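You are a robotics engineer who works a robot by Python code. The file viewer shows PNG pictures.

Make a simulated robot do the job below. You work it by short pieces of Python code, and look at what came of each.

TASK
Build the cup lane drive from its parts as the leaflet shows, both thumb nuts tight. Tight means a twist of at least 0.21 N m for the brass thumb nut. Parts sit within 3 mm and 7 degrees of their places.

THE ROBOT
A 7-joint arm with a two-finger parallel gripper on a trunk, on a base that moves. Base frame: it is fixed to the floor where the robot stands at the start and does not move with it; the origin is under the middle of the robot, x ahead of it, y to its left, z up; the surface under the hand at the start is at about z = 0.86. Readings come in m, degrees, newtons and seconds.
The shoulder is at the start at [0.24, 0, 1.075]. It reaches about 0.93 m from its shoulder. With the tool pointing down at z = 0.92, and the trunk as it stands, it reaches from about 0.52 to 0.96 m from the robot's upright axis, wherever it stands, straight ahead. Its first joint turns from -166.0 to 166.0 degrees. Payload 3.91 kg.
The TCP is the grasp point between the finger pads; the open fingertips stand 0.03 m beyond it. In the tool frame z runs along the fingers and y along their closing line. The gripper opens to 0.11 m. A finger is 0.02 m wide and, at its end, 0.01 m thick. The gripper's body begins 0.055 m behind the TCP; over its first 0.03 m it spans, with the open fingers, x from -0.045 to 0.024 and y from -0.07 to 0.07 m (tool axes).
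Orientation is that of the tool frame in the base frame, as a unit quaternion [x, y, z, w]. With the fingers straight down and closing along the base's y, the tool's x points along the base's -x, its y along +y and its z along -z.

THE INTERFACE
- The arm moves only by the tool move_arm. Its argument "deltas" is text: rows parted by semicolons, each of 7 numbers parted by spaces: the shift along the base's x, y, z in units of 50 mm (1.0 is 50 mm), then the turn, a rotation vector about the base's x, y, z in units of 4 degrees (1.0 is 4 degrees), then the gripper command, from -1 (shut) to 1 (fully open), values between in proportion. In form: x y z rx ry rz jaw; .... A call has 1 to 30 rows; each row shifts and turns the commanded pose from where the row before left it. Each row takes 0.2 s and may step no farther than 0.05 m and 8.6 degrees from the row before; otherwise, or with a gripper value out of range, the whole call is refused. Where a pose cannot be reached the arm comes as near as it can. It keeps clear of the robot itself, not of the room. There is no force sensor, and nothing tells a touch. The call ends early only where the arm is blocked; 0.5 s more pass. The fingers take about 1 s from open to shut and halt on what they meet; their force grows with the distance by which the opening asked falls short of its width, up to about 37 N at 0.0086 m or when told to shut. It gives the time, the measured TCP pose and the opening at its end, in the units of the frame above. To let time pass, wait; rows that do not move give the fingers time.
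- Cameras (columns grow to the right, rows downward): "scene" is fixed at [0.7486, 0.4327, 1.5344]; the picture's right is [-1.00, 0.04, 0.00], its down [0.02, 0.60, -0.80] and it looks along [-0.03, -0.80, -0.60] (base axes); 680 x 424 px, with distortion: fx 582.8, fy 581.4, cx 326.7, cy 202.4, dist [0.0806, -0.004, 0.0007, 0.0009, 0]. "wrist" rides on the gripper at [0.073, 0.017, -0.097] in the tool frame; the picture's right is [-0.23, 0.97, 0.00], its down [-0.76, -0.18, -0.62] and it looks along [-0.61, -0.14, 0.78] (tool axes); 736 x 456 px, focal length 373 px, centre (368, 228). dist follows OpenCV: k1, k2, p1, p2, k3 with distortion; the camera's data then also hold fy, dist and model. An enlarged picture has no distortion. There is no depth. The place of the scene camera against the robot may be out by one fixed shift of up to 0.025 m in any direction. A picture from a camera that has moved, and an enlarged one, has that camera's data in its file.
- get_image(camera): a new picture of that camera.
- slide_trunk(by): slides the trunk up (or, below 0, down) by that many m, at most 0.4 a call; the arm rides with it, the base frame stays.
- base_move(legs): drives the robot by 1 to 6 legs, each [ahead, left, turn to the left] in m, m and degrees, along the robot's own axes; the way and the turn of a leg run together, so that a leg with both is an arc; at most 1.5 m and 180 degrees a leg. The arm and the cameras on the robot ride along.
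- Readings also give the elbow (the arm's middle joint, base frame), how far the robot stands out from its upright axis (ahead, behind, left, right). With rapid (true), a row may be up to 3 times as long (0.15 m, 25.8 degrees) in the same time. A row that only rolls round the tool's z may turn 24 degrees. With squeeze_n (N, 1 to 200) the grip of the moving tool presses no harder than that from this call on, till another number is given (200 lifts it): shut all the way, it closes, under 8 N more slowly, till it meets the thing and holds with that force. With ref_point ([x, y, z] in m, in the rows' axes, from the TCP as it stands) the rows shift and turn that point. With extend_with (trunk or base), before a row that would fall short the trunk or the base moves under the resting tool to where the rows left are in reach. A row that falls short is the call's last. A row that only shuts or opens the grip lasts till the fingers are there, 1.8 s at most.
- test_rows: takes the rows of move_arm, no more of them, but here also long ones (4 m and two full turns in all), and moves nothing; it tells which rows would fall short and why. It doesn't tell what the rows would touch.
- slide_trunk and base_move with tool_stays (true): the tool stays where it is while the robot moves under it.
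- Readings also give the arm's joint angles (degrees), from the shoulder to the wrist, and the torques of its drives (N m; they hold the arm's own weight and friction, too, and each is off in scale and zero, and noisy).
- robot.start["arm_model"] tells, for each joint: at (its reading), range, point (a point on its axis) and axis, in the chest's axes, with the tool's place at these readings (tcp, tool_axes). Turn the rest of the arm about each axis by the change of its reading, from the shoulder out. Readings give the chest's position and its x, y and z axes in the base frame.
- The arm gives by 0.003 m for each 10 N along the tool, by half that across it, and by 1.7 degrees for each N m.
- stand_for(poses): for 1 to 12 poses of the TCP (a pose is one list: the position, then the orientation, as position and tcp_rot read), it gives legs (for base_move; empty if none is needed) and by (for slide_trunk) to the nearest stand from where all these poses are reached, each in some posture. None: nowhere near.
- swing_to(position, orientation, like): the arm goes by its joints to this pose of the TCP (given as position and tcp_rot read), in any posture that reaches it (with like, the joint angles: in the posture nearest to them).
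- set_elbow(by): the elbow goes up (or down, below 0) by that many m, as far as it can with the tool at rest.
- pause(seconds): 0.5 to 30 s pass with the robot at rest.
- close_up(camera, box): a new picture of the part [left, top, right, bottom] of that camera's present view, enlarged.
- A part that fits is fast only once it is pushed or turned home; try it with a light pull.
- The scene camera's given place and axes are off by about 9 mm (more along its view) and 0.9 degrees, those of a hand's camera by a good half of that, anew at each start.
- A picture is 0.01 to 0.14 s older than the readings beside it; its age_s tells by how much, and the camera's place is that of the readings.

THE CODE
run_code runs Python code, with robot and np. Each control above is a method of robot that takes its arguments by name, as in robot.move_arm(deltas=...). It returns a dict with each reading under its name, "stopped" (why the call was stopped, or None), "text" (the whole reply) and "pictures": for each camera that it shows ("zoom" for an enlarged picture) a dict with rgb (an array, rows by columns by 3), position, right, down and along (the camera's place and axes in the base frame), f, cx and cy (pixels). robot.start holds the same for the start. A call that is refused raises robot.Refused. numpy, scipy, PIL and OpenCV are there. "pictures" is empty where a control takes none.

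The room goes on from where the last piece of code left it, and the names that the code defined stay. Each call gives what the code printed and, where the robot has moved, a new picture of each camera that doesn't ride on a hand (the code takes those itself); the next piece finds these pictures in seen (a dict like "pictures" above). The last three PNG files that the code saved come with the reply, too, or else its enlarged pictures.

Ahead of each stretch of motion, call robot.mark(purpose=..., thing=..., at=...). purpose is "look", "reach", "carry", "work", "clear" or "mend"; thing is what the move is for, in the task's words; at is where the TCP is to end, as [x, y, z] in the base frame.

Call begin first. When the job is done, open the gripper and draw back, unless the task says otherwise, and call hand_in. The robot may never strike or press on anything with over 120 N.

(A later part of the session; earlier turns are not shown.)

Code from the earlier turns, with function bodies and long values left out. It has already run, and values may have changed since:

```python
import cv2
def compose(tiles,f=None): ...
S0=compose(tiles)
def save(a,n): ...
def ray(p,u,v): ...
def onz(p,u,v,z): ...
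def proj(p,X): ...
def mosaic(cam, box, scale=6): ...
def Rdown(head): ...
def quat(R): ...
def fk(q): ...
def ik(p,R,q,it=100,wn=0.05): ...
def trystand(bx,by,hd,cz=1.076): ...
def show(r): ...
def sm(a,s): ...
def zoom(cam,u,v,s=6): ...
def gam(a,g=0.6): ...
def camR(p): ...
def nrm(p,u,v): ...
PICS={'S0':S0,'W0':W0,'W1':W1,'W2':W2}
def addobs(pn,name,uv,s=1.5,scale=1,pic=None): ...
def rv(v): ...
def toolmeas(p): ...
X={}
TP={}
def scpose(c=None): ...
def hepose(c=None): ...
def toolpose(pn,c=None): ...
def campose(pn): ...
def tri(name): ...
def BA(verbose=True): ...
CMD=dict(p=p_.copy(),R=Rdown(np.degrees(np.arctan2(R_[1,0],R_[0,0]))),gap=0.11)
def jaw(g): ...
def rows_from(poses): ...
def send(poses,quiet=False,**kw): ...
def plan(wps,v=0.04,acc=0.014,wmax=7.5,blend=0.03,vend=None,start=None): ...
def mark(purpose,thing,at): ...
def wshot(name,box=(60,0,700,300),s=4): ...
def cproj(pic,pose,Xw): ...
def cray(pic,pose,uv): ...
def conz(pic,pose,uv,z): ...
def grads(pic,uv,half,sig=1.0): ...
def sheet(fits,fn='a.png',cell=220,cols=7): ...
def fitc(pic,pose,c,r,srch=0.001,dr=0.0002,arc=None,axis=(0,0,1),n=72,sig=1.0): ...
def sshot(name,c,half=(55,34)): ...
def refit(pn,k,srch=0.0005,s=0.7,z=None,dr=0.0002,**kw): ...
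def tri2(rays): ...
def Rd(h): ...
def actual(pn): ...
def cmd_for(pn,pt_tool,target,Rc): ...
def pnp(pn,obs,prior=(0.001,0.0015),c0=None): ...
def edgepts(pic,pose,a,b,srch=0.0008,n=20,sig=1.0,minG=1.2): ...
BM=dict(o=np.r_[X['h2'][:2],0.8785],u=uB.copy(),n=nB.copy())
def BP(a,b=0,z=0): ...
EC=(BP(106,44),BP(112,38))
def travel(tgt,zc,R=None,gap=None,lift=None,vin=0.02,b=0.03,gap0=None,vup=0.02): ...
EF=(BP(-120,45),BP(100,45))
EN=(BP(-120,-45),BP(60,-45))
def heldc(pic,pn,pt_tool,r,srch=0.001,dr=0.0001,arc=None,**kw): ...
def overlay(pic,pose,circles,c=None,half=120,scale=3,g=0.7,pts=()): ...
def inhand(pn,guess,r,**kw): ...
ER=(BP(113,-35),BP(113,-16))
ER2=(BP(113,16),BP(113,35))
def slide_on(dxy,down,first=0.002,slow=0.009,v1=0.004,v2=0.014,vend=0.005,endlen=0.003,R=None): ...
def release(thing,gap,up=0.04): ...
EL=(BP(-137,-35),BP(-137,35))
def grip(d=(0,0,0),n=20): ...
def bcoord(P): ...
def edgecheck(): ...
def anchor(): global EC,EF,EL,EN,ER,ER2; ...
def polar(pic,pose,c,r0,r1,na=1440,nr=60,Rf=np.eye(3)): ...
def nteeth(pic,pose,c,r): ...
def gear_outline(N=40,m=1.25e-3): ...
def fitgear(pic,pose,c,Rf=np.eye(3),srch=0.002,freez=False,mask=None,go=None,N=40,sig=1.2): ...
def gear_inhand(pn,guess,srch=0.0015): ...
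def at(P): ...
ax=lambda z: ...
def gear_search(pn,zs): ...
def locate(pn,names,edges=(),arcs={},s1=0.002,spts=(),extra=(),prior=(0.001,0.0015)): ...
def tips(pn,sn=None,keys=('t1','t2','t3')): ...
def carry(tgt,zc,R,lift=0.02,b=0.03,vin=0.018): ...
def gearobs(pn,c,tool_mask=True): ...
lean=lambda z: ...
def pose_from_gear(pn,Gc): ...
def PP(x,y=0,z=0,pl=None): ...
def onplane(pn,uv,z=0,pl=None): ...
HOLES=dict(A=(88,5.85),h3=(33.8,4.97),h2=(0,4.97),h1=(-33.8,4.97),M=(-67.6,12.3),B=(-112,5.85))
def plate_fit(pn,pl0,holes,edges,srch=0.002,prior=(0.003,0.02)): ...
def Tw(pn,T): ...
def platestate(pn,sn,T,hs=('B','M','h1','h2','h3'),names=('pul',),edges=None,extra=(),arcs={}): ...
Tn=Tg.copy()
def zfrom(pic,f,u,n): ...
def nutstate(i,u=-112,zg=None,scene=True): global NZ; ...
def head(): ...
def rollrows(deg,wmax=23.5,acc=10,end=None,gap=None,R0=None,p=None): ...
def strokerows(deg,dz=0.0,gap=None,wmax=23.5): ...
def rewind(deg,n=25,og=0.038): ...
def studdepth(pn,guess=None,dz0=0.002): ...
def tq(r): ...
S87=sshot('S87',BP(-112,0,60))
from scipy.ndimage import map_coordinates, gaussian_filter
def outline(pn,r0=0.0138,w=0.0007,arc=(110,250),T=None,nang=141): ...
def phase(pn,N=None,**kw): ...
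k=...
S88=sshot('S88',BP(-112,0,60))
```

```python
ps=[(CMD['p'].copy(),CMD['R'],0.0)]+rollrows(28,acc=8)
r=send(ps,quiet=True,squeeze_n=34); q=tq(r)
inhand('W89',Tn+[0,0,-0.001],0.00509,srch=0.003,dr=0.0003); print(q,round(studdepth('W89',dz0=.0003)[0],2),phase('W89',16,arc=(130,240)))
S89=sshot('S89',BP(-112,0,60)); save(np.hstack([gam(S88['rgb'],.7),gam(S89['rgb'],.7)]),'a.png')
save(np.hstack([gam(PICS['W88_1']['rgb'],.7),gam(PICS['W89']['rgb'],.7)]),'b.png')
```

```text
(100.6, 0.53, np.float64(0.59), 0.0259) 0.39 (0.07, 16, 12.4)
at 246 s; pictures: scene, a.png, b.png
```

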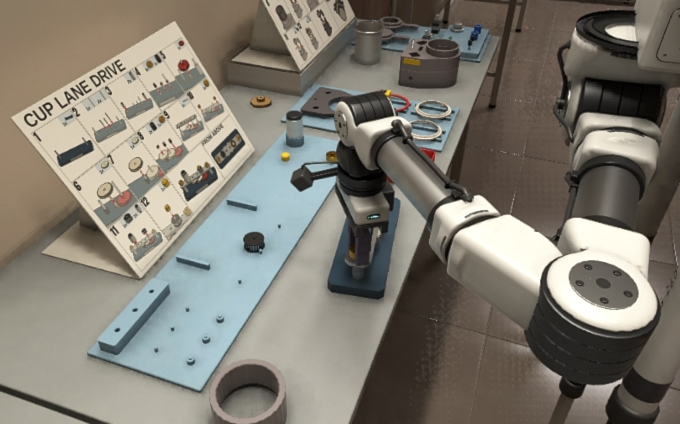

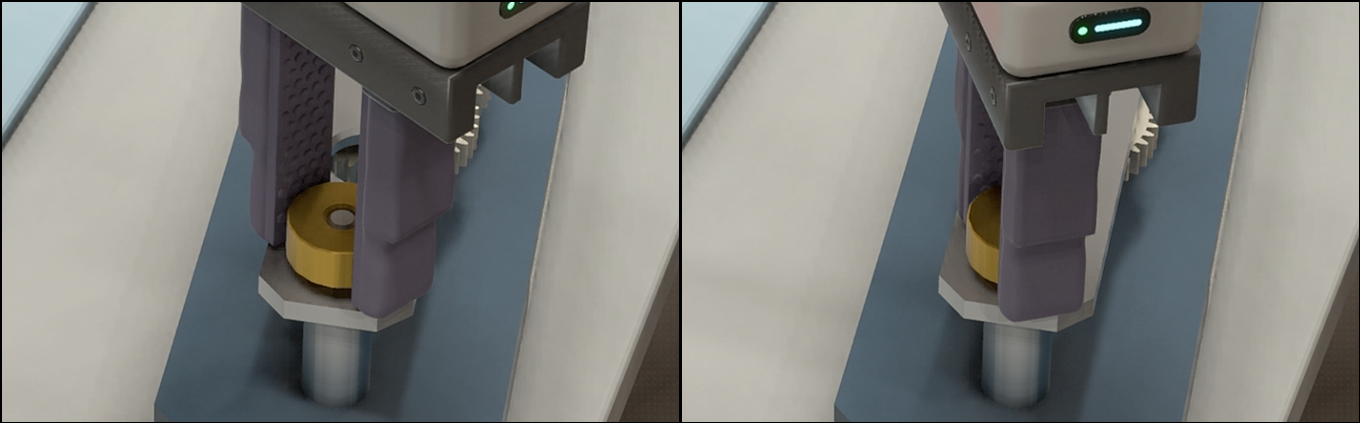

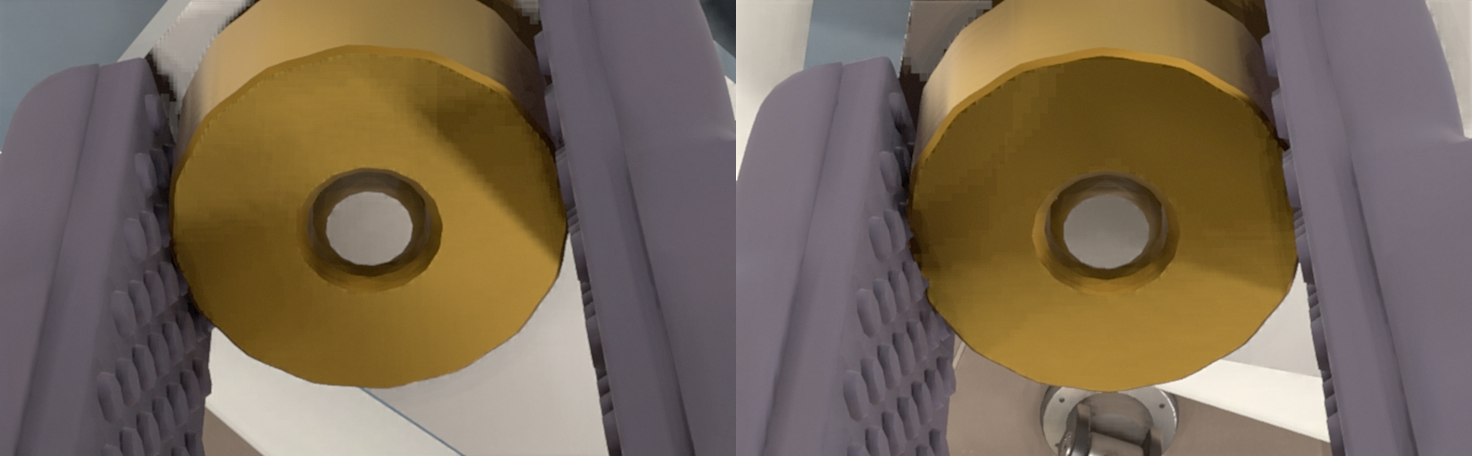

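```python
print(head())
release('brass thumb nut (left stud)',0.042)
tgt=np.r_[X['n2'][:2]+[0.0035,0.0],0.9214]
mark('reach','second brass thumb nut',tgt-[0,0,0.02])
p0=CMD['p']; h0=head()
ps=plan([dict(p=p0+[0,0,0.014],v=0.014,b=0,R=Rdown(h0+3)),dict(p=np.r_[p0[:2],0.995],R=Rdown(h0+12),b=0.025),dict(p=np.r_[tgt[:2],0.995],R=Rdown(h0+112),gap=0.05,b=0.04),dict(p=tgt,R=Rdown(150),v=0.025)],wmax=8)
r=send(ps)
W90=wshot('W90',(60,0,700,330),4); save(sm(gam(W90['rgb'],.7),0.6),'a.png')
S90=sshot('S90',BP(-112,0,50)); save(gam(S90['rgb'],.7),'b.png')
```

```text
10.999999999999936
t 251.7 pos [0.6972, -0.5902, 0.9214] rot [0.256, 0.967, 0.0, 0.0] gap 0.0493 stopped None 
 q [-29.8, 93.8, 95.9, 106.1, -92.2, -83.2, -69.0] tau [0.88, 16.92, -9.53, -0.94, 0.12, 0.26, 0.16] elbow [0.7182, -0.2302, 1.1668] chest [0.2623, -0.202, 1.1475]
 cmd [ 0.7003 -0.5915  0.9214] meas-cmd mm [-3.1  1.3  0. ] rot deg [0.   0.   0.34] rows 21
at 252 s; pictures: scene, a.png, b.png
```

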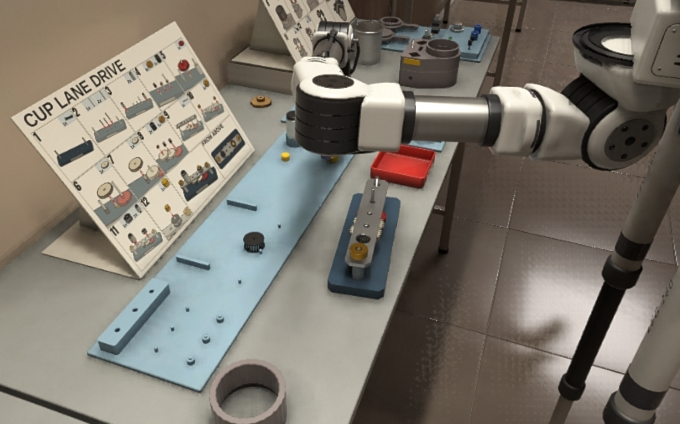

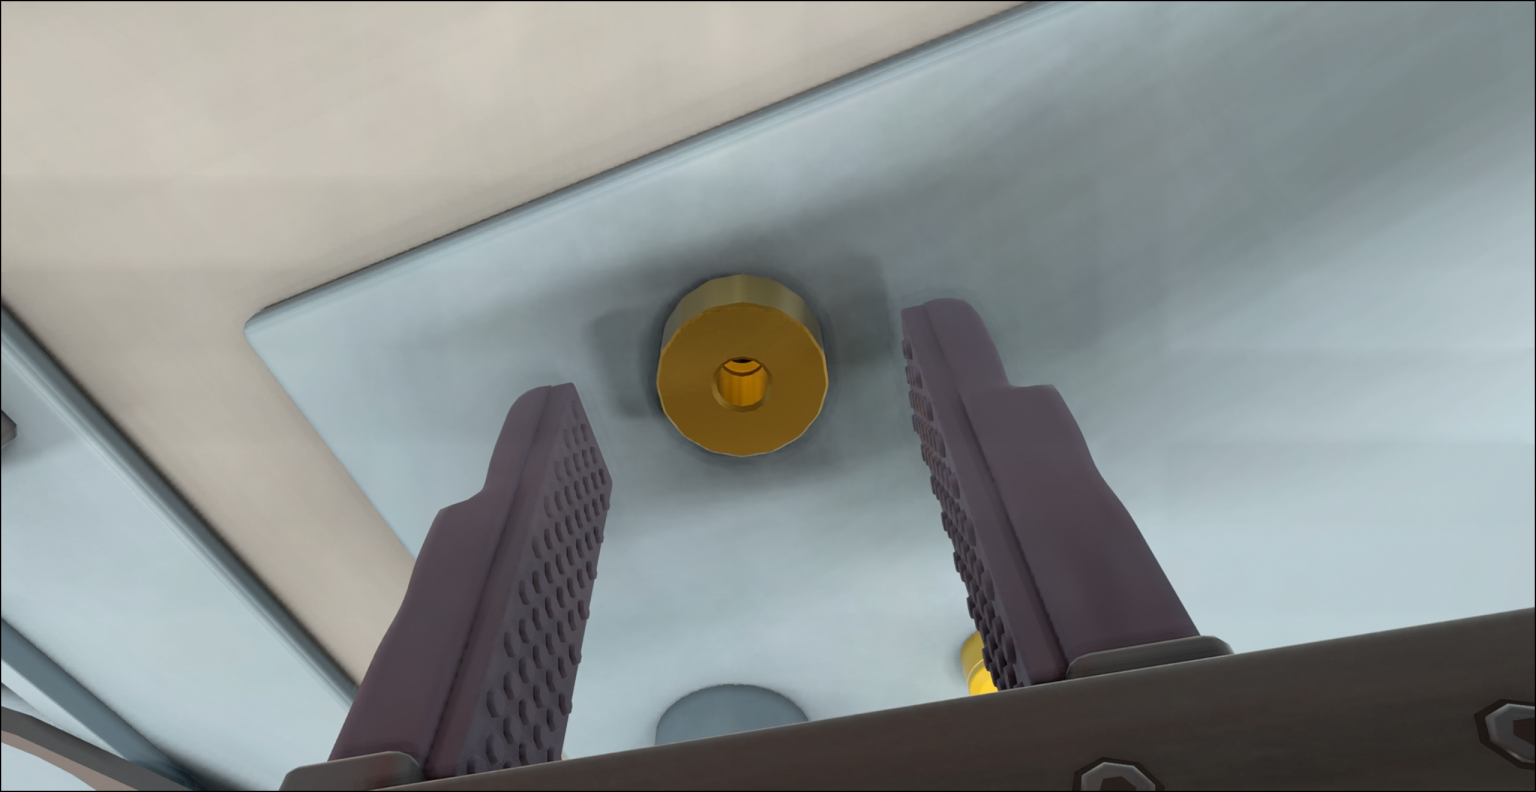

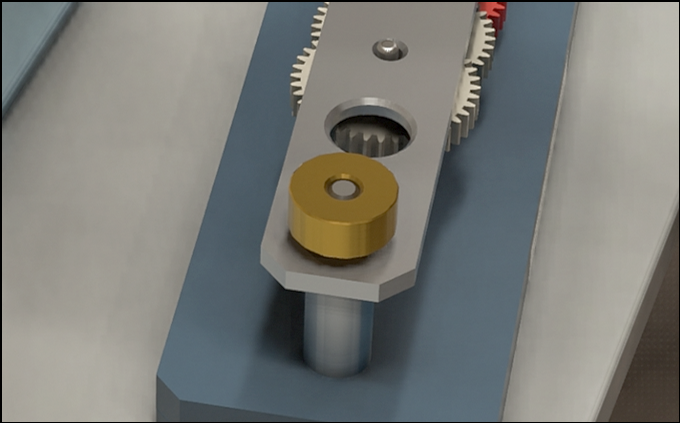

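```python
Ta,fa=heldc(W90,'W90',np.array([-0.001,0,0.0392]),0.00509,0.003,0.0003); print(Ta*1e3,fa['r'])
Tb,fb=heldc(W90,'W90',Ta+[0,0,0.0005],0.0139,0.001,0.0003,arc=None); print(Tb*1e3,fb['r'])
for k in ('W78','W79'):
    t_,f_=heldc(PICS[k],k,Tn,0.00509,0.002,0.0003); t2,f2=heldc(PICS[k],k,t_+[0,0,0.0005],0.0139,0.001,0.0003); print(k,t_*1e3,f_['r'],t2*1e3,f2['r'])
sheet([('a',fa),('b',fb)],'a.png',cell=400)
f1=fitc(S90,scpose(),BP(-112,0,58.8),0.0136,0.001,0.0002); print('left nut',bcoord(f1['c']),zfrom(S90,f1,-112,0))
f2=fitc(S90,scpose(),X['hM'],0.0123,0.001,0.0002); print('hole M',bcoord(f2['c']),f2['r'])
sheet([('a',fa),('b',fb),('n',f1),('M',f2)],'a.png',cell=400)
```

```text
[-1.6822 -1.1797 39.2   ] 0.005095329286243719
[-1.77   -1.1824 39.7   ] 0.014047964113993961
W78 [-1.2455 -0.3748 19.5   ] 0.005094379569346664 [-1.6404 -0.4166 20.    ] 0.013789812047772014
W79 [-1.2539 -0.3663 19.5   ] 0.005098089352540756 [-1.6331 -0.4006 20.    ] 0.013791794856442876
left nut [-112.1122   -0.3778   58.8   ] (np.float64(58.65707780806195), array([-1.4132, -0.0682]))
hole M [-67.84    -0.7113  42.5   ] 0.012381279548795218
at 252 s; pictures: a.png
```

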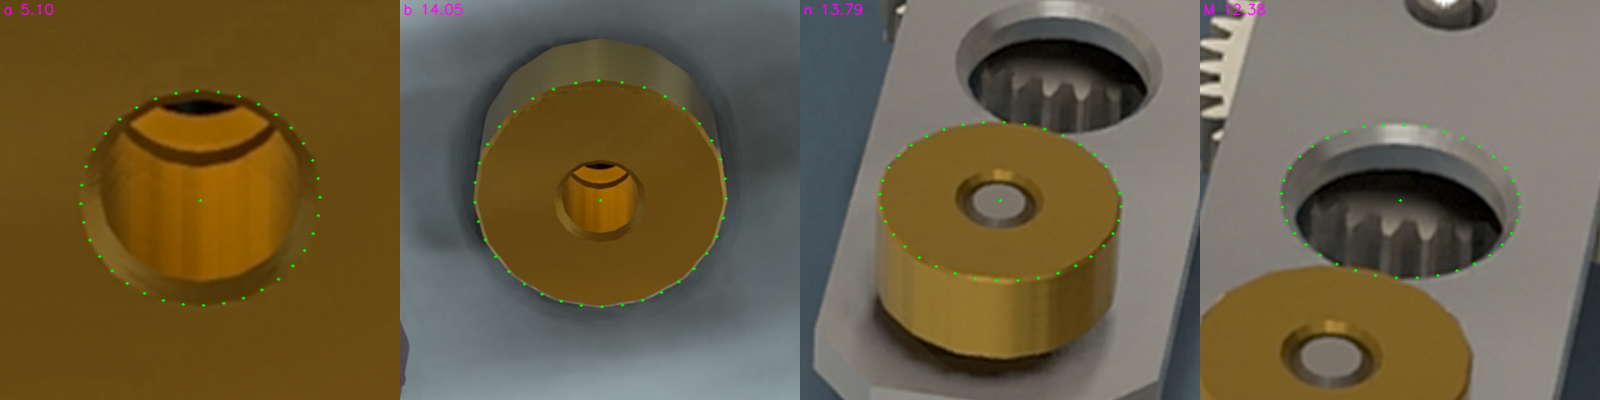

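```python
d=CMD['R']@np.array([-0.0005,-0.0008,0]); tgt=CMD['p']+d+[0,0,-0.020]
ps=plan([dict(p=tgt,v=0.012,gap=0.042)],acc=0.007); ps.append((tgt,CMD['R'],0.0))
r=send(ps,squeeze_n=22)
T,f=inhand('W91',Tn,0.00509,srch=0.003,dr=0.0003); print((T*1e3).round(2),f['r'])
save(gam(PICS['W91']['rgb'],.7),'a.png')
# has the base moved? compare scene zooms
a=gam(PICS['S79']['rgb'],.7); b=gam(PICS['S89']['rgb'],.7)
for nm,(x0,y0,x1,y1) in dict(baseL=(140,300,220,420),baseR=(470,150,600,410),plate=(250,295,400,335)).items():
    A=cv2.cvtColor(a[y0:y1,x0:x1],cv2.COLOR_RGB2GRAY).astype(np.float32);B=cv2.cvtColor(b[y0:y1,x0:x1],cv2.COLOR_RGB2GRAY).astype(np.float32)
    M=np.eye(2,3,dtype=np.float32); cc,M=cv2.findTransformECC(A,B,M,cv2.MOTION_TRANSLATION); print(nm,round(cc,3),M[:,2].round(2))
```

```text
t 253.7 pos [0.6959, -0.5919, 0.9013] rot [0.256, 0.967, -0.001, 0.0] gap 0.0269 stopped None 
 q [-29.4, 92.0, 97.6, 105.6, -90.1, -82.1, -69.0] tau [0.58, 17.24, -9.37, -0.78, 0.11, 0.27, 0.14] elbow [0.7177, -0.2327, 1.1555] chest [0.2623, -0.202, 1.1474]
 cmd [ 0.7004 -0.5925  0.9014] meas-cmd mm [-4.5  0.6 -0.1] rot deg [-0.11  0.03  0.34] rows 5
[-1.54 -0.46 19.5 ] 0.005134818533363724
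baseL 0.99 [ 1.33 -5.8 ]
baseR 0.993 [ 0.19 -0.49]
plate 0.717 [ 2.7  -3.05]
at 254 s; pictures: scene, a.png
```

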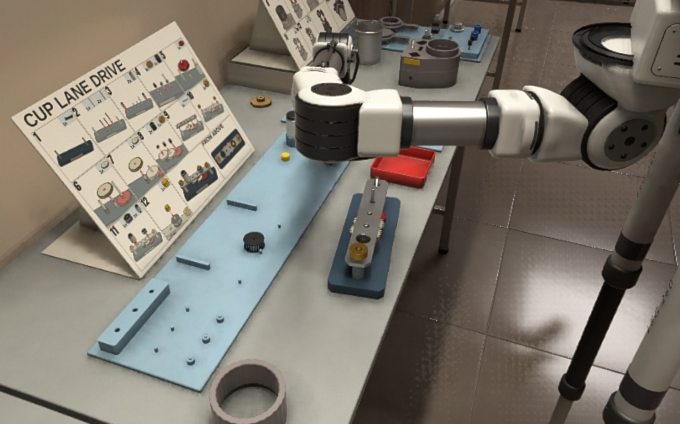

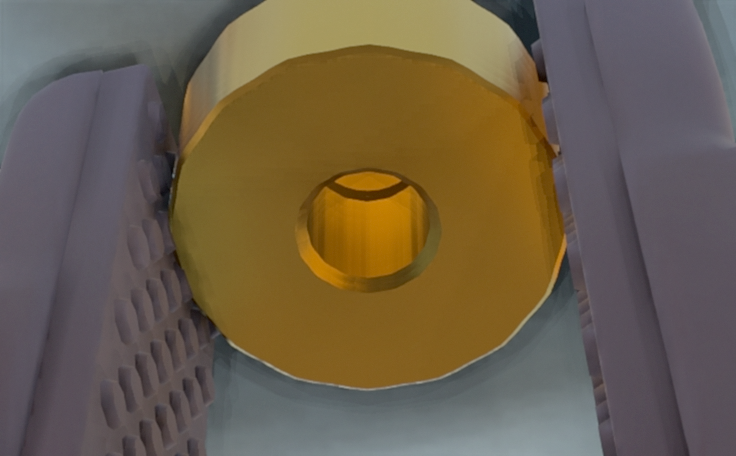

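```python
S91=sshot('S91',BP(0,0,30),half=(55,68))
fl=[]
for k,c,r0 in (('t1',X['t1'],.003),('t2',X['t2'],.003),('t3',X['t3'],.003),('stR',X['stR'],.003)):
    f=fitc(S91,scpose(),c,r0,0.0012,0.0001); f0=None
    print(k,bcoord(f['c']).round(2)); fl.append((k,f))
for nm,(a,b) in dict(EF=EF,EN=EN,EL=EL).items():
    for pic,lab in ((S0,'S0'),(S91,'S91')):
        e=edgepts(pic,scpose(),a,b,0.001)
        q=np.array([bcoord(conz(pic,scpose(),*uv,BM['o'][2])) for uv in e]) if len(e) else None
        if q is not None:
            if nm=='EL': print(nm,lab,len(q),np.median(q[:,0]).round(2))
            else: print(nm,lab,len(q),np.polyfit(q[:,0]/100,q[:,1],1).round(2),np.median(q[:,1]).round(2))
sheet(fl,'a.png',cell=300); save(gam(S91['rgb'],.7),'b.png')
```

```text
t1 [-33.17   0.86  43.  ]
t2 [ 0.67  0.85 43.  ]
t3 [34.24  0.62 69.  ]
stR [88.03  0.14 58.37]
Traceback (most recent call last):
  File "code114", line 9, in <module>
    q=np.array([bcoord(conz(pic,scpose(),*uv,BM['o'][2])) for uv in e]) if len(e) else None
                       ~~~~^^^^^^^^^^^^^^^^^^^^^^^^^^^^^
TypeError: conz() takes 4 positional arguments but 5 were given
at 254 s; pictures: 1169_zoom.png, 1170_zoom.png, 1171_zoom.png
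```

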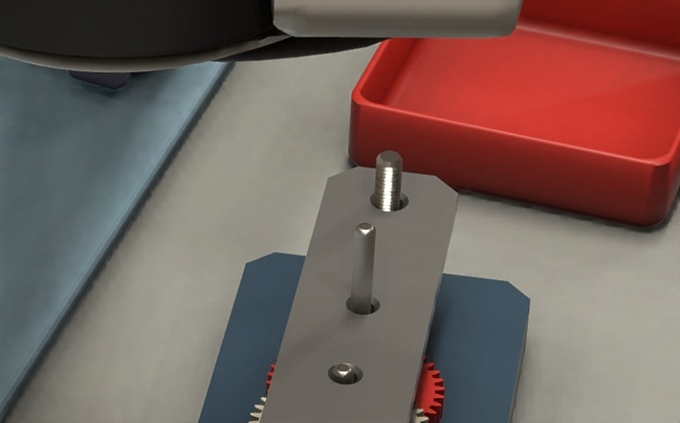

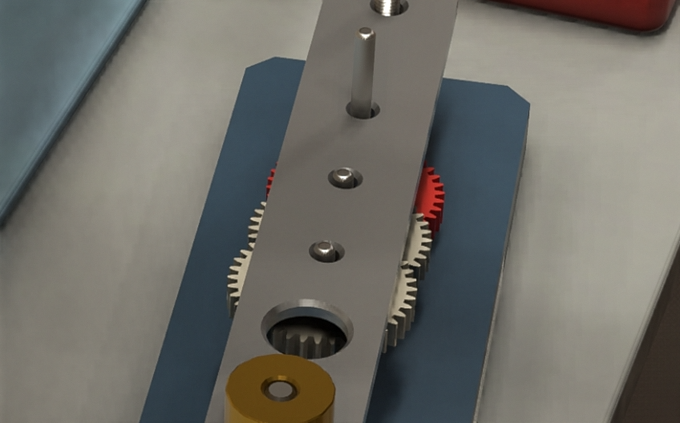

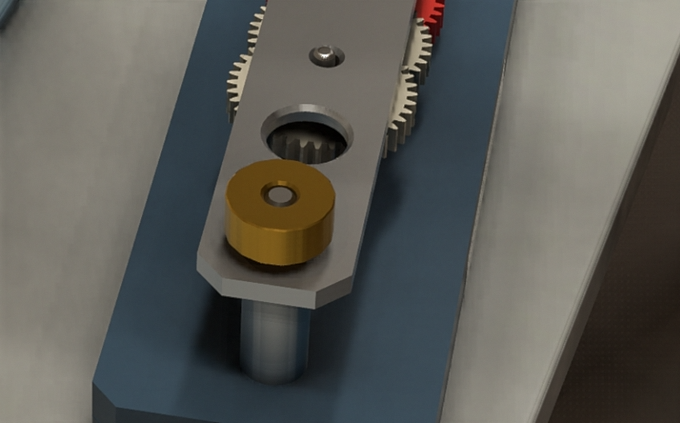

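```python
for nm,(a,b) in dict(EF=EF,EN=EN).items():
    for pic,lab in ((S0,'S0'),(S91,'S91')):
        e=edgepts(pic,scpose(),a,b,0.001)
        if len(e):
            q=np.array([bcoord(conz(pic,scpose(),uv,BM['o'][2])) for uv in e])
            print(nm,lab,len(q),np.polyfit(q[:,0]/100,q[:,1],1).round(2),np.median(q[:,1]).round(2))
fl2=[]
for k,(u,rr) in HOLES.items():
    if k=='B': continue
    f=fitc(S91,scpose(),BP(u,0,42.5),rr/1e3,0.0013,0.0001); print(k,bcoord(f['c']).round(2)); fl2.append((k,f))
sheet(fl+fl2,'a.png',cell=300,cols=5)
```

```text
EF S0 20 [-0.06 45.  ] 45.02
EF S91 20 [ 0.1  44.85] 44.84
EN S0 11 [  0.22 -45.57] -45.5
EN S91 10 [  0.23 -45.69] -45.68
A [87.72 -0.68 42.5 ]
h3 [33.4  -0.69 42.5 ]
h2 [-0.26 -0.68 42.5 ]
h1 [-34.24  -0.7   42.5 ]
M [-67.71  -0.69  42.5 ]
at 254 s; pictures: a.png
```

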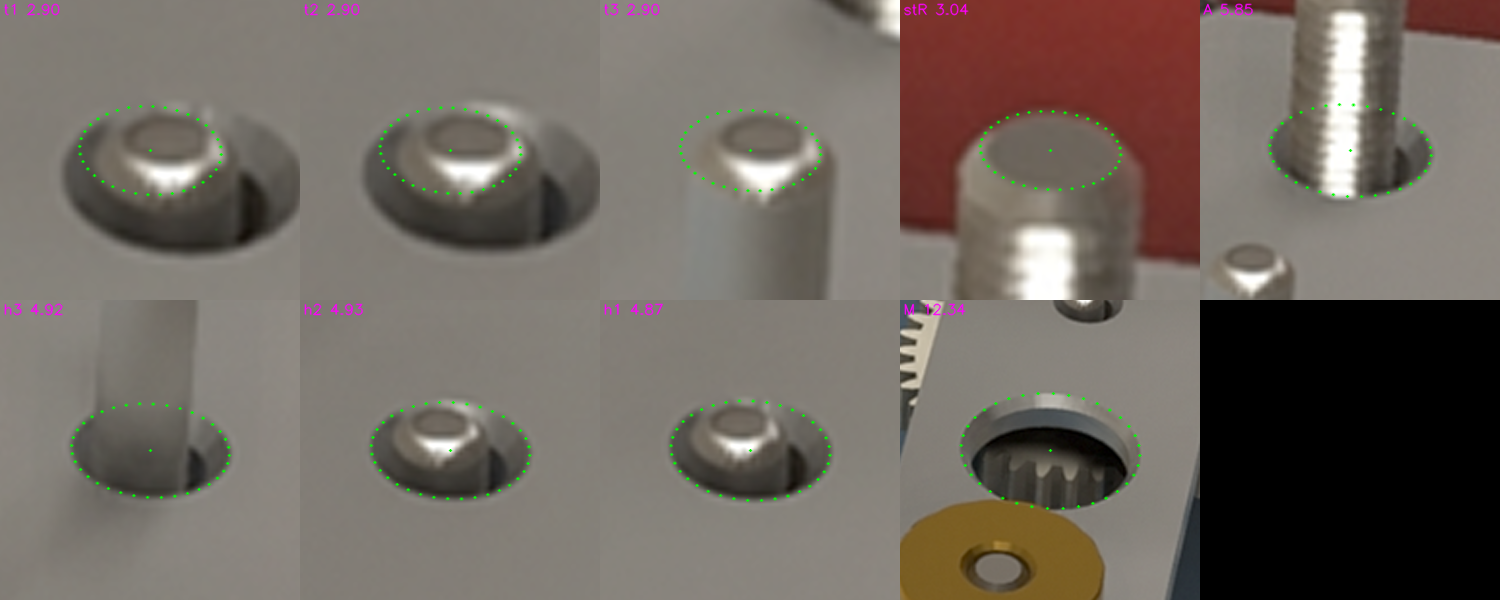

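```python
tgt=np.array([0.6277,-0.4262,0.976]); p0=CMD['p']
mark('carry','second brass thumb nut (right stud)',tgt-[0,0,0.016])
ps=plan([dict(p=p0+[0,0,0.002],v=0.003,b=0),dict(p=p0+[0,0,0.015],b=0,v=0.02),dict(p=np.r_[p0[:2],0.995],R=Rdown(172),b=0.035),dict(p=np.r_[tgt[:2],0.995],R=Rdown(235),b=0.013),dict(p=tgt,R=Rdown(241),v=0.018)],wmax=8)
r=send(ps)
W92=wshot('W92',(60,0,700,330),4); S92=sshot('S92',X['stR']+[0,0,0.008])
save(sm(gam(W92['rgb'],.7),0.6),'a.png'); save(gam(S92['rgb'],.7),'b.png')
```

```text
t 257.4 pos [0.623, -0.4262, 0.9764] rot [-0.51, 0.86, 0.001, 0.0] gap 0.0268 stopped None 
 q [-57.7, 104.7, 89.0, 137.3, -100.9, -79.9, -162.7] tau [0.35, 13.25, -7.79, -2.28, -0.04, 0.19, 0.22] elbow [0.6597, -0.071, 1.2385] chest [0.2637, -0.2029, 1.1467]
 cmd [ 0.6277 -0.4262  0.976 ] meas-cmd mm [-4.7  0.   0.4] rot deg [0.1  0.06 0.34] rows 16
at 257 s; pictures: scene, a.png, b.png
```

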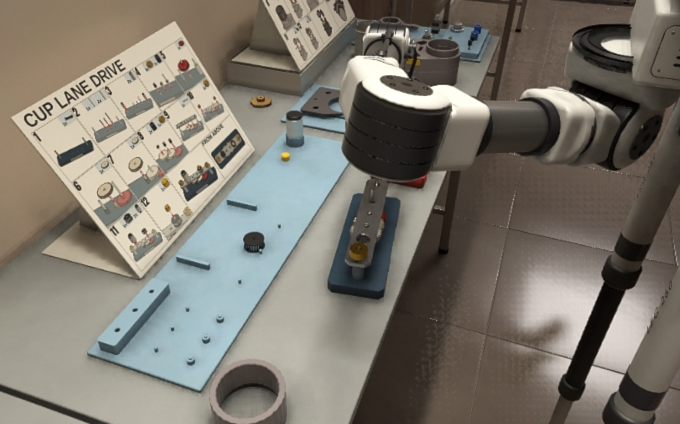

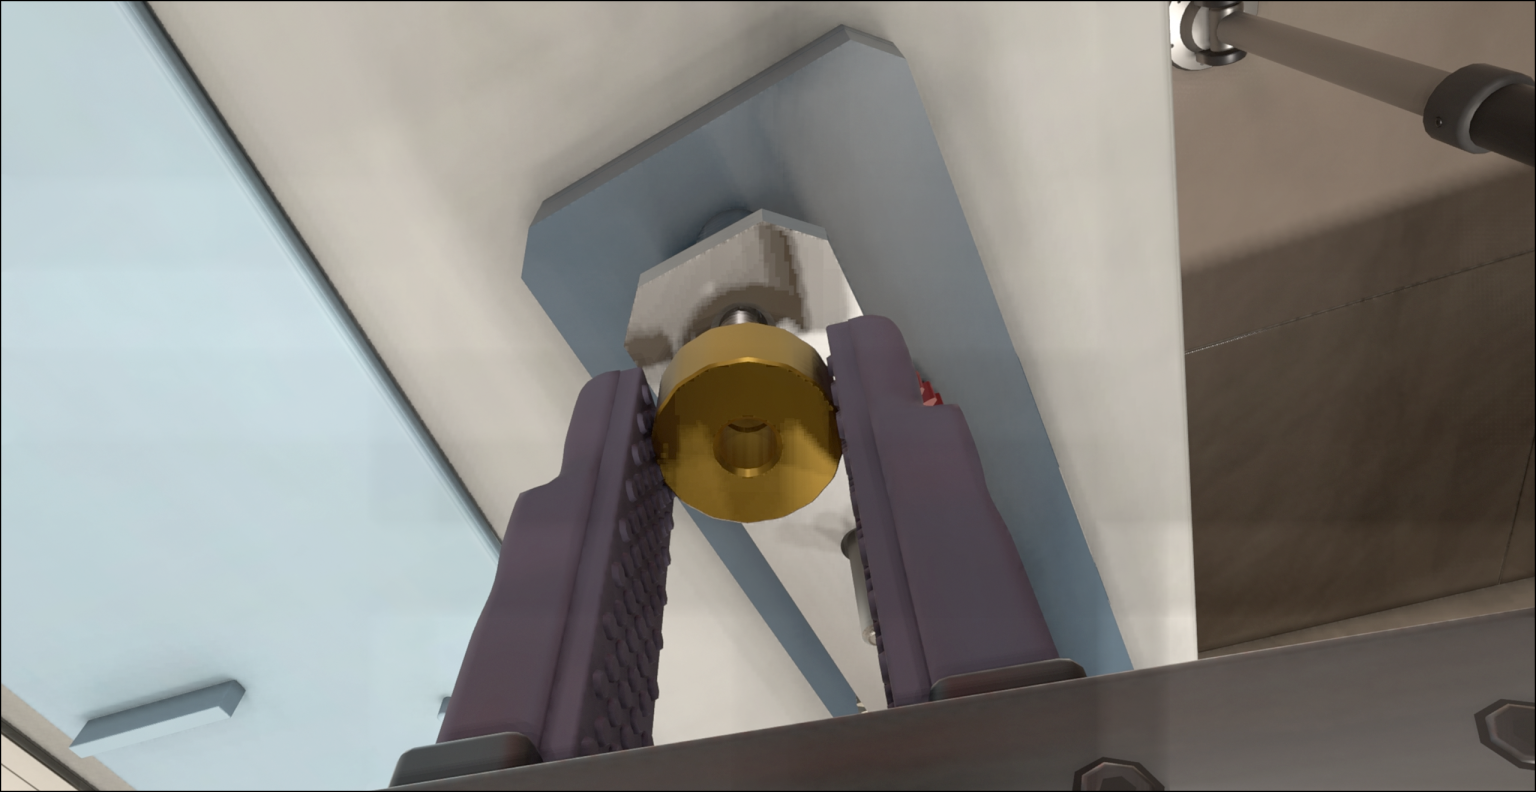

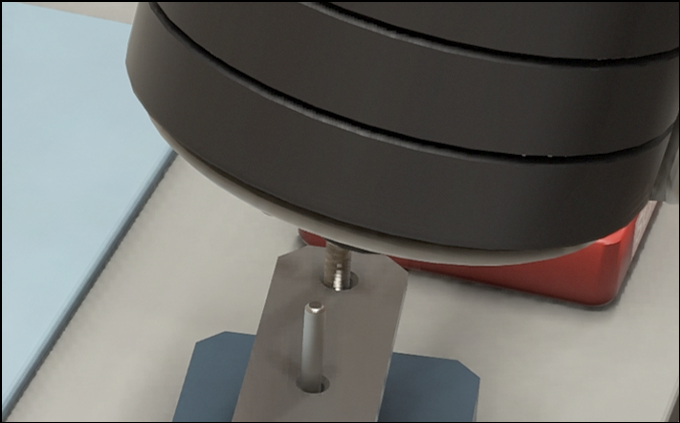

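```python
Tg,fw=heldc(W92,'W92',np.array([-0.0007,-0.0003,0.0182]),0.00509,0.001,0.0002); print('in hand',Tg*1e3,fw['r'])
Tb,fb=heldc(W92,'W92',Tg+[0,0,0.0005],0.0139,0.001,0.0003); print(Tb*1e3,fb['r'])
PO=np.array([-0.3,-0.69,0])
def PB(u,n,z=42.5): return BP(u+PO[0],n+PO[1],z)
Eb=(BP(119,-34,0),BP(119,34,0))
print(bcoord(ER[0]),bcoord(ER[1]),bcoord(ER2[0]),bcoord(ER2[1]))
ed=[EF,EN,ER,ER2,EC,(PB(104,-11),PB(104,11)),(PB(95,-20),PB(75,-20)),(PB(20,20),PB(-40,20))]
ff=locate('W92',[],ed,s1=0.003)
p,R=toolpose('W92'); print('nut top',bcoord(p+R@Tg),'bottom',bcoord(p+R@(Tg+[0,0,0.0166])))
pts=[a+(b-a)*t for a,b in ed for t in np.linspace(0,1,7)]
save(overlay(W92,campose('W92'),[(PB(88,0),0.00585),(BP(88,0,42.5),0.004),(p+R@Tg,0.00509),(PB(33.8,0),0.00497),(X['t3'],0.003)],c=BP(88,0,42.5),half=(550,520),scale=1.3,pts=pts),'b.png')
```

```text
in hand [-0.7294 -0.2871 18.2   ] 0.005061865706624377
[-1.0801 -0.2137 18.7   ] 0.01366493984857638
[112.9 -35.    0. ] [112.9 -16.    0. ] [112.9  16.    0. ] [112.9  35.    0. ]
W92 res {} edges n=127 med 1.0
 tool [ 0.6237 -0.4241  0.9754] sd mm [0.14 0.13 0.24] act-cmd [-4.03  2.13 -0.62] z-axis mrad [ 4.8 17.4] vs reading [-1.1  1.2 -2. ] [ 1.   -0.35  0.04]
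nut top [85.4025 -0.6155 78.3484] bottom [85.1025 -0.6079 61.7511]
at 257 s; pictures: b.png
```

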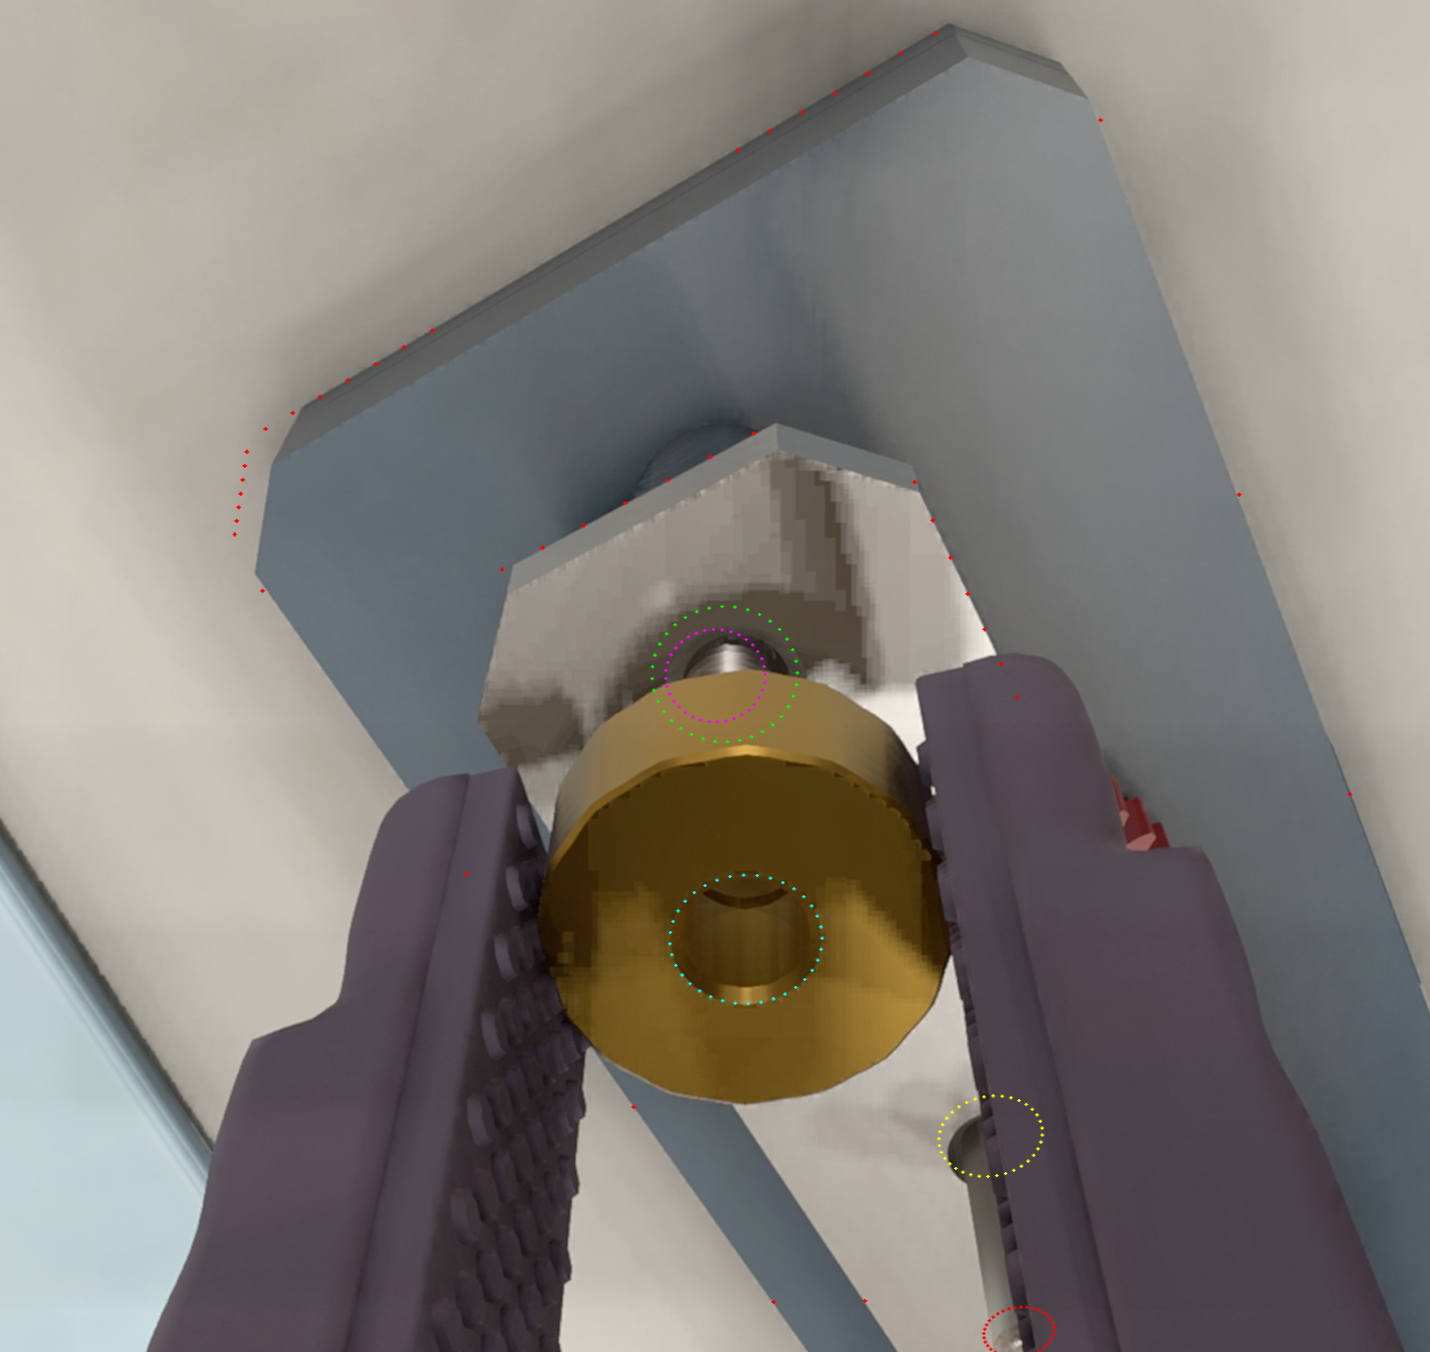

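```python
uvc=cproj(W92,campose('W92'),BP(88,0,42.5))
def ov(x,y): return np.array([x,y])/1.3-[550,520]+uvc
for k in ('cNRe','cNRl','cFRe','cFRl'): print(k,bcoord(X[k]).round(1))
cor=[(BP(112.9,-37,0),ov(968,57)),(BP(105,-45,0),ov(1087,97)),(BP(112.9,37,0),ov(273,463)),(BP(105,45,0),ov(255,573))]
pc=[ov(778,451),ov(920,492),ov(509,594),ov(478,721)]
ex=[(P,nrm(W92,*uv),3/W92['f']) for P,uv in cor]
del TP['W92']
locate('W92',[],[],extra=ex)
ff=locate('W92',[],ed,s1=0.0008)
print('plate corners',[bcoord(conz(W92,campose('W92'),uv,BP(0,0,42.5)[2])).round(1) for uv in pc])
p,R=toolpose('W92'); print('nut top',bcoord(p+R@Tg),'bottom',bcoord(p+R@(Tg+[0,0,0.0166])))
save(overlay(W92,campose('W92'),[(PB(88,0),0.00585),(BP(88,0,42.5),0.004),(p+R@Tg,0.00509),(PB(33.8,0),0.00497),(X['t3'],0.003)],c=BP(88,0,42.5),half=(550,560),scale=1.3,pts=pts),'b.png')
```

```text
cNRe [113.2 -37.2  -0.5]
cNRl [105.4 -45.4  -1.1]
cFRe [113.9  37.1  -1.6]
cFRl [105.1  44.9  -0.6]
W92 res {'x0': (-0.0, -0.1), 'x1': (0.3, 0.2), 'x2': (-0.1, 0.2), 'x3': (0.0, -0.6)} edges n=0 med 0.0
 tool [ 0.6233 -0.4257  0.9771] sd mm [0.25 0.24 0.66] act-cmd [-4.37  0.54  1.1 ] z-axis mrad [-1.6 -0.1] vs reading [-1.5 -0.4 -0.2] [-0.    0.02 -0.01]
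W92 res {} edges n=133 med 0.3
 tool [ 0.6233 -0.4254  0.9767] sd mm [0.1  0.12 0.22] act-cmd [-4.41  0.82  0.74] z-axis mrad [-1.1 -2.2] vs reading [-1.5 -0.1 -0.6] [-0.12 -0.01 -0.02]
plate corners [array([103.6, -12.6,  42.5]), array([ 95.7, -20.8,  42.5]), array([103.7,  11.2,  42.5]), array([95.7, 19.3, 42.5])]
nut top [87.1369 -0.6891 79.6922] bottom [87.176  -0.6984 63.0923]
at 257 s; pictures: b.png
```

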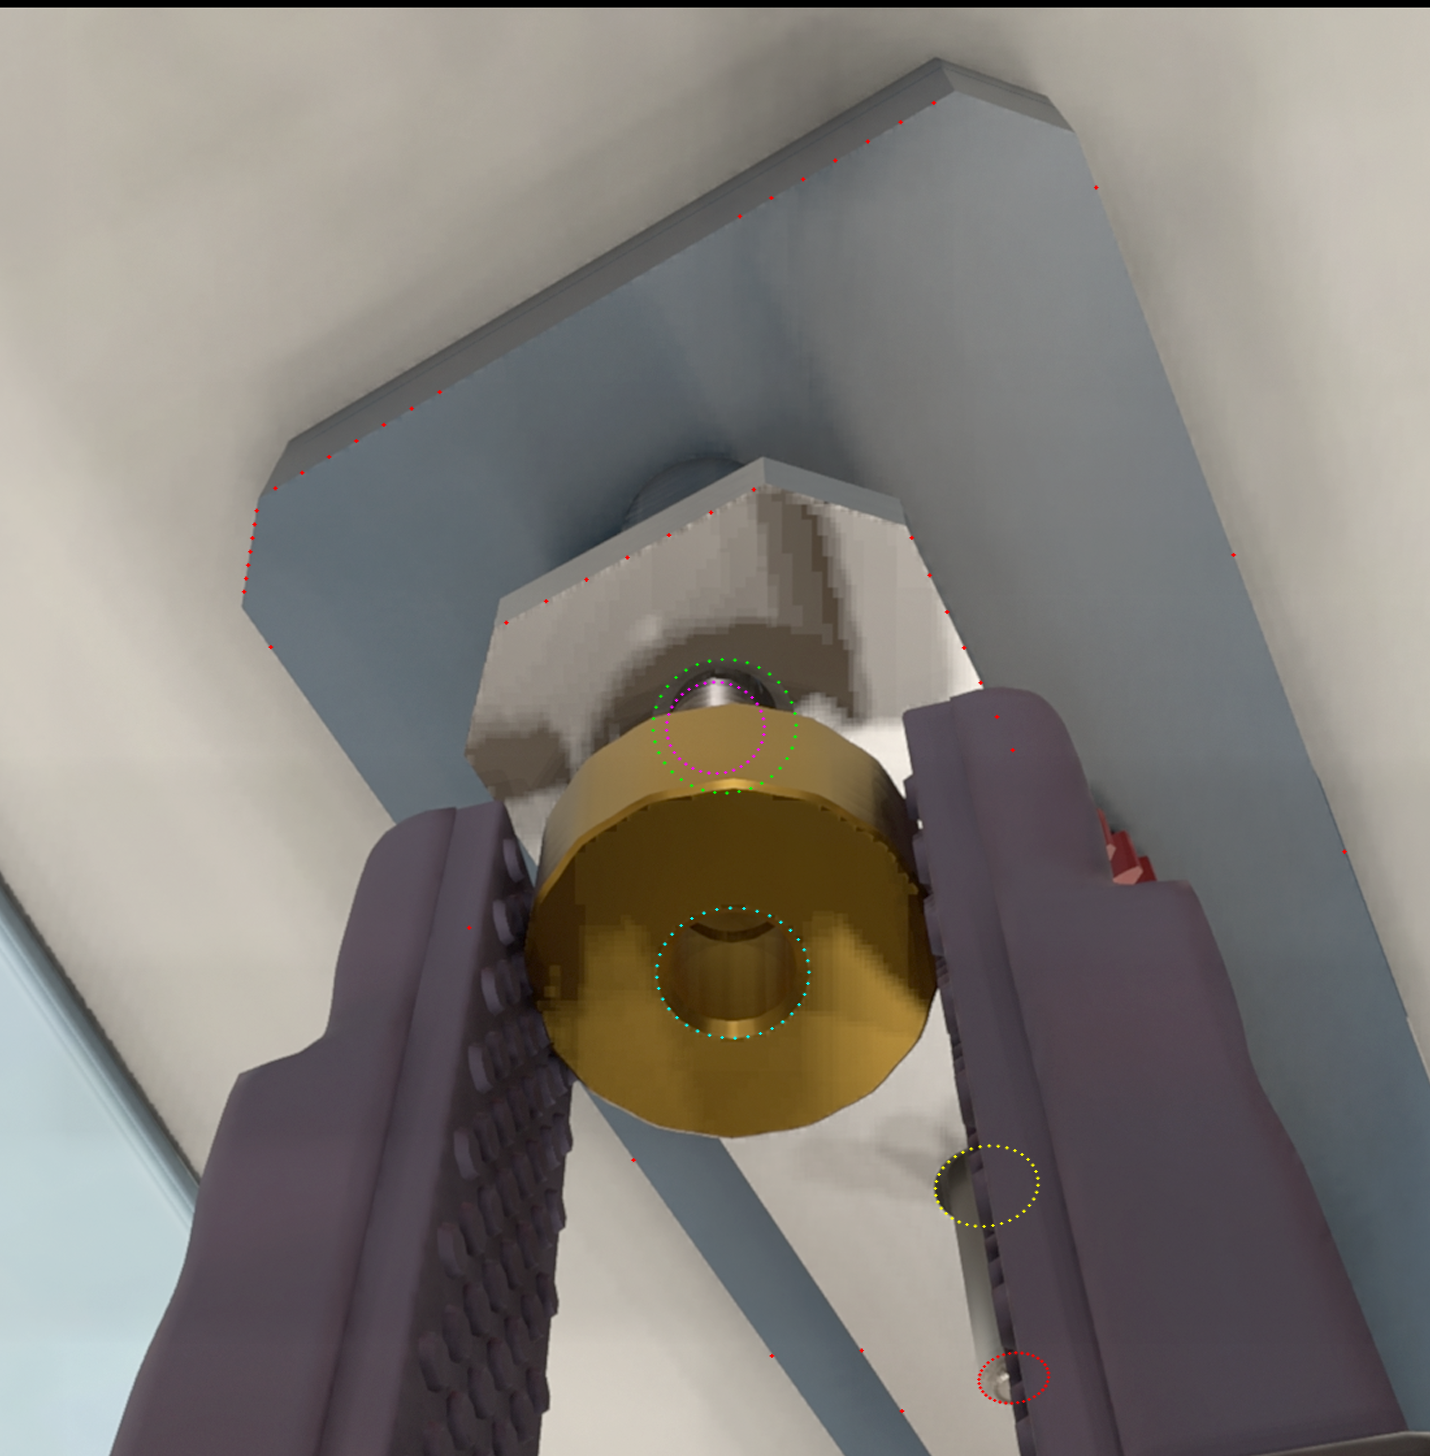

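```python
d=0.0007*BM['u']+0.0006*BM['n']
r=send(slide_on(d,0.0172,v1=0.004,v2=0.006,vend=0.003))
Tn=np.array([-0.0013,-0.0004,0.0192])
T,f=inhand('W93',Tg,0.00509,srch=0.002,dr=0.0002); print((T*1e3).round(2),f['r'],studdepth('W93',dz0=.0056)[:2],'ref',studdepth('W81',dz0=.0056)[:2])
save(np.hstack([gam(PICS['W81']['rgb'],.7),gam(PICS['W93']['rgb'],.7)]),'b.png')
```

```text
t 258.7 pos [0.6238, -0.4257, 0.9613] rot [-0.51, 0.86, 0.001, 0.0] gap 0.0268 stopped None 
 q [-57.0, 103.6, 91.7, 137.3, -98.2, -79.1, -163.2] tau [1.73, 11.55, -6.63, -2.23, 0.45, 0.91, 0.07] elbow [0.6627, -0.072, 1.2312] chest [0.2635, -0.2025, 1.1471]
 cmd [ 0.6281 -0.427   0.9588] meas-cmd mm [-4.3  1.3  2.5] rot deg [0.1  0.06 0.34] rows 6
[-0.64 -0.2  18.2 ] 0.005056936062386623 (np.float64(5.37472289918799), array([ 0.5074, -0.0114])) ref (np.float64(5.443515251637647), array([ 1.3063, -0.0282]))
at 259 s; pictures: scene, b.png
```

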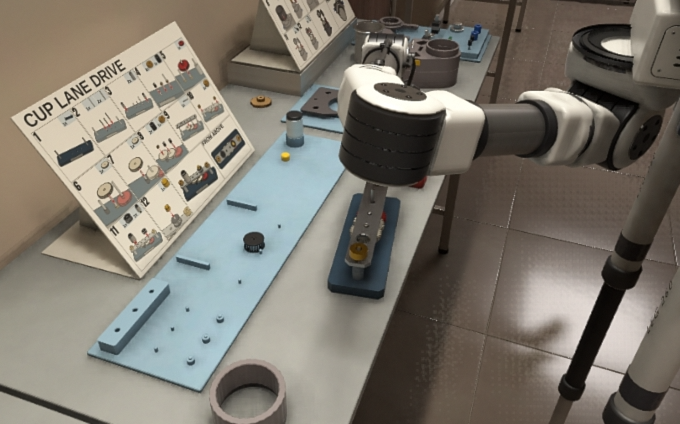

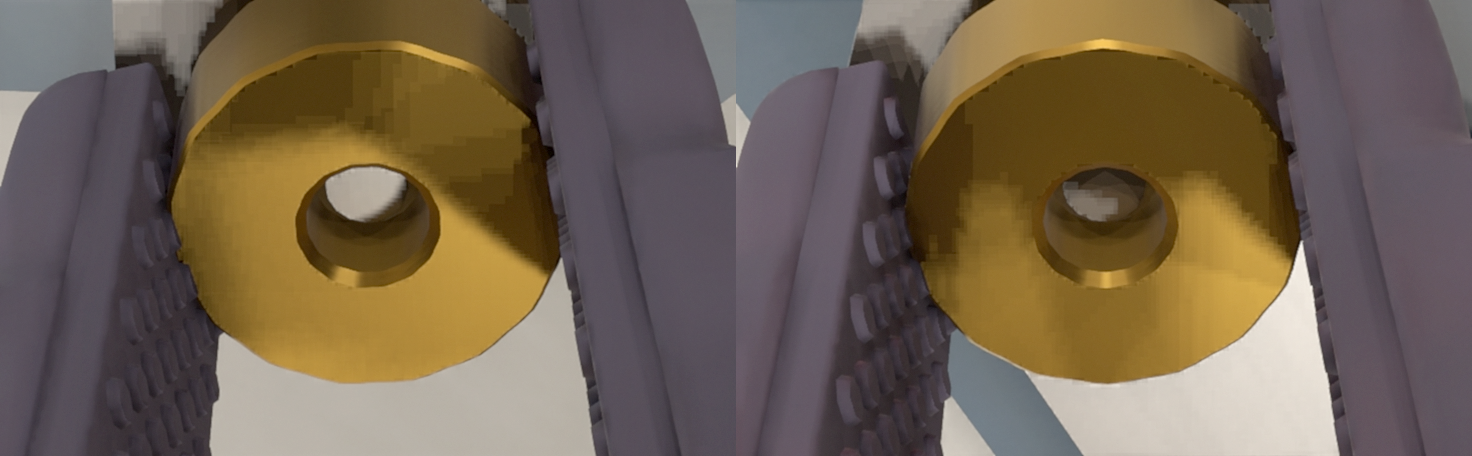

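```python
mark('work','second brass thumb nut (right stud)',CMD['p'])
r=send(strokerows(330,0.0003)); print(tq(r))
T,f=inhand('W94',Tg,0.00509,srch=0.002,dr=0.0002); print((T*1e3).round(2),f['r'],studdepth('W94',dz0=.0043)[:2])
save(np.hstack([gam(PICS['W82']['rgb'],.7),gam(PICS['W94']['rgb'],.7)]),'b.png')
```

```text
t 262.3 pos [0.6244, -0.4269, 0.9594] rot [0.713, -0.701, 0.001, 0.001] gap 0.026 stopped None 
 q [-57.0, 91.1, 87.2, 137.6, -92.6, -90.9, 165.7] tau [-0.04, 12.83, -7.49, -0.38, 0.03, -0.22, 0.16] elbow [0.671, -0.0679, 1.1551] chest [0.2629, -0.2035, 1.147]
 cmd [ 0.6281 -0.427   0.9591] meas-cmd mm [-3.7  0.1  0.3] rot deg [-0.16 -0.   -0.03] rows 16
(165.7, 0.16, np.float64(-0.03), 0.026)
[-1.76 -0.25 18.2 ] 0.005049989806062307 (np.float64(4.254246287078026), array([-0.2025,  0.005 ]))
at 262 s; pictures: scene, b.png
```

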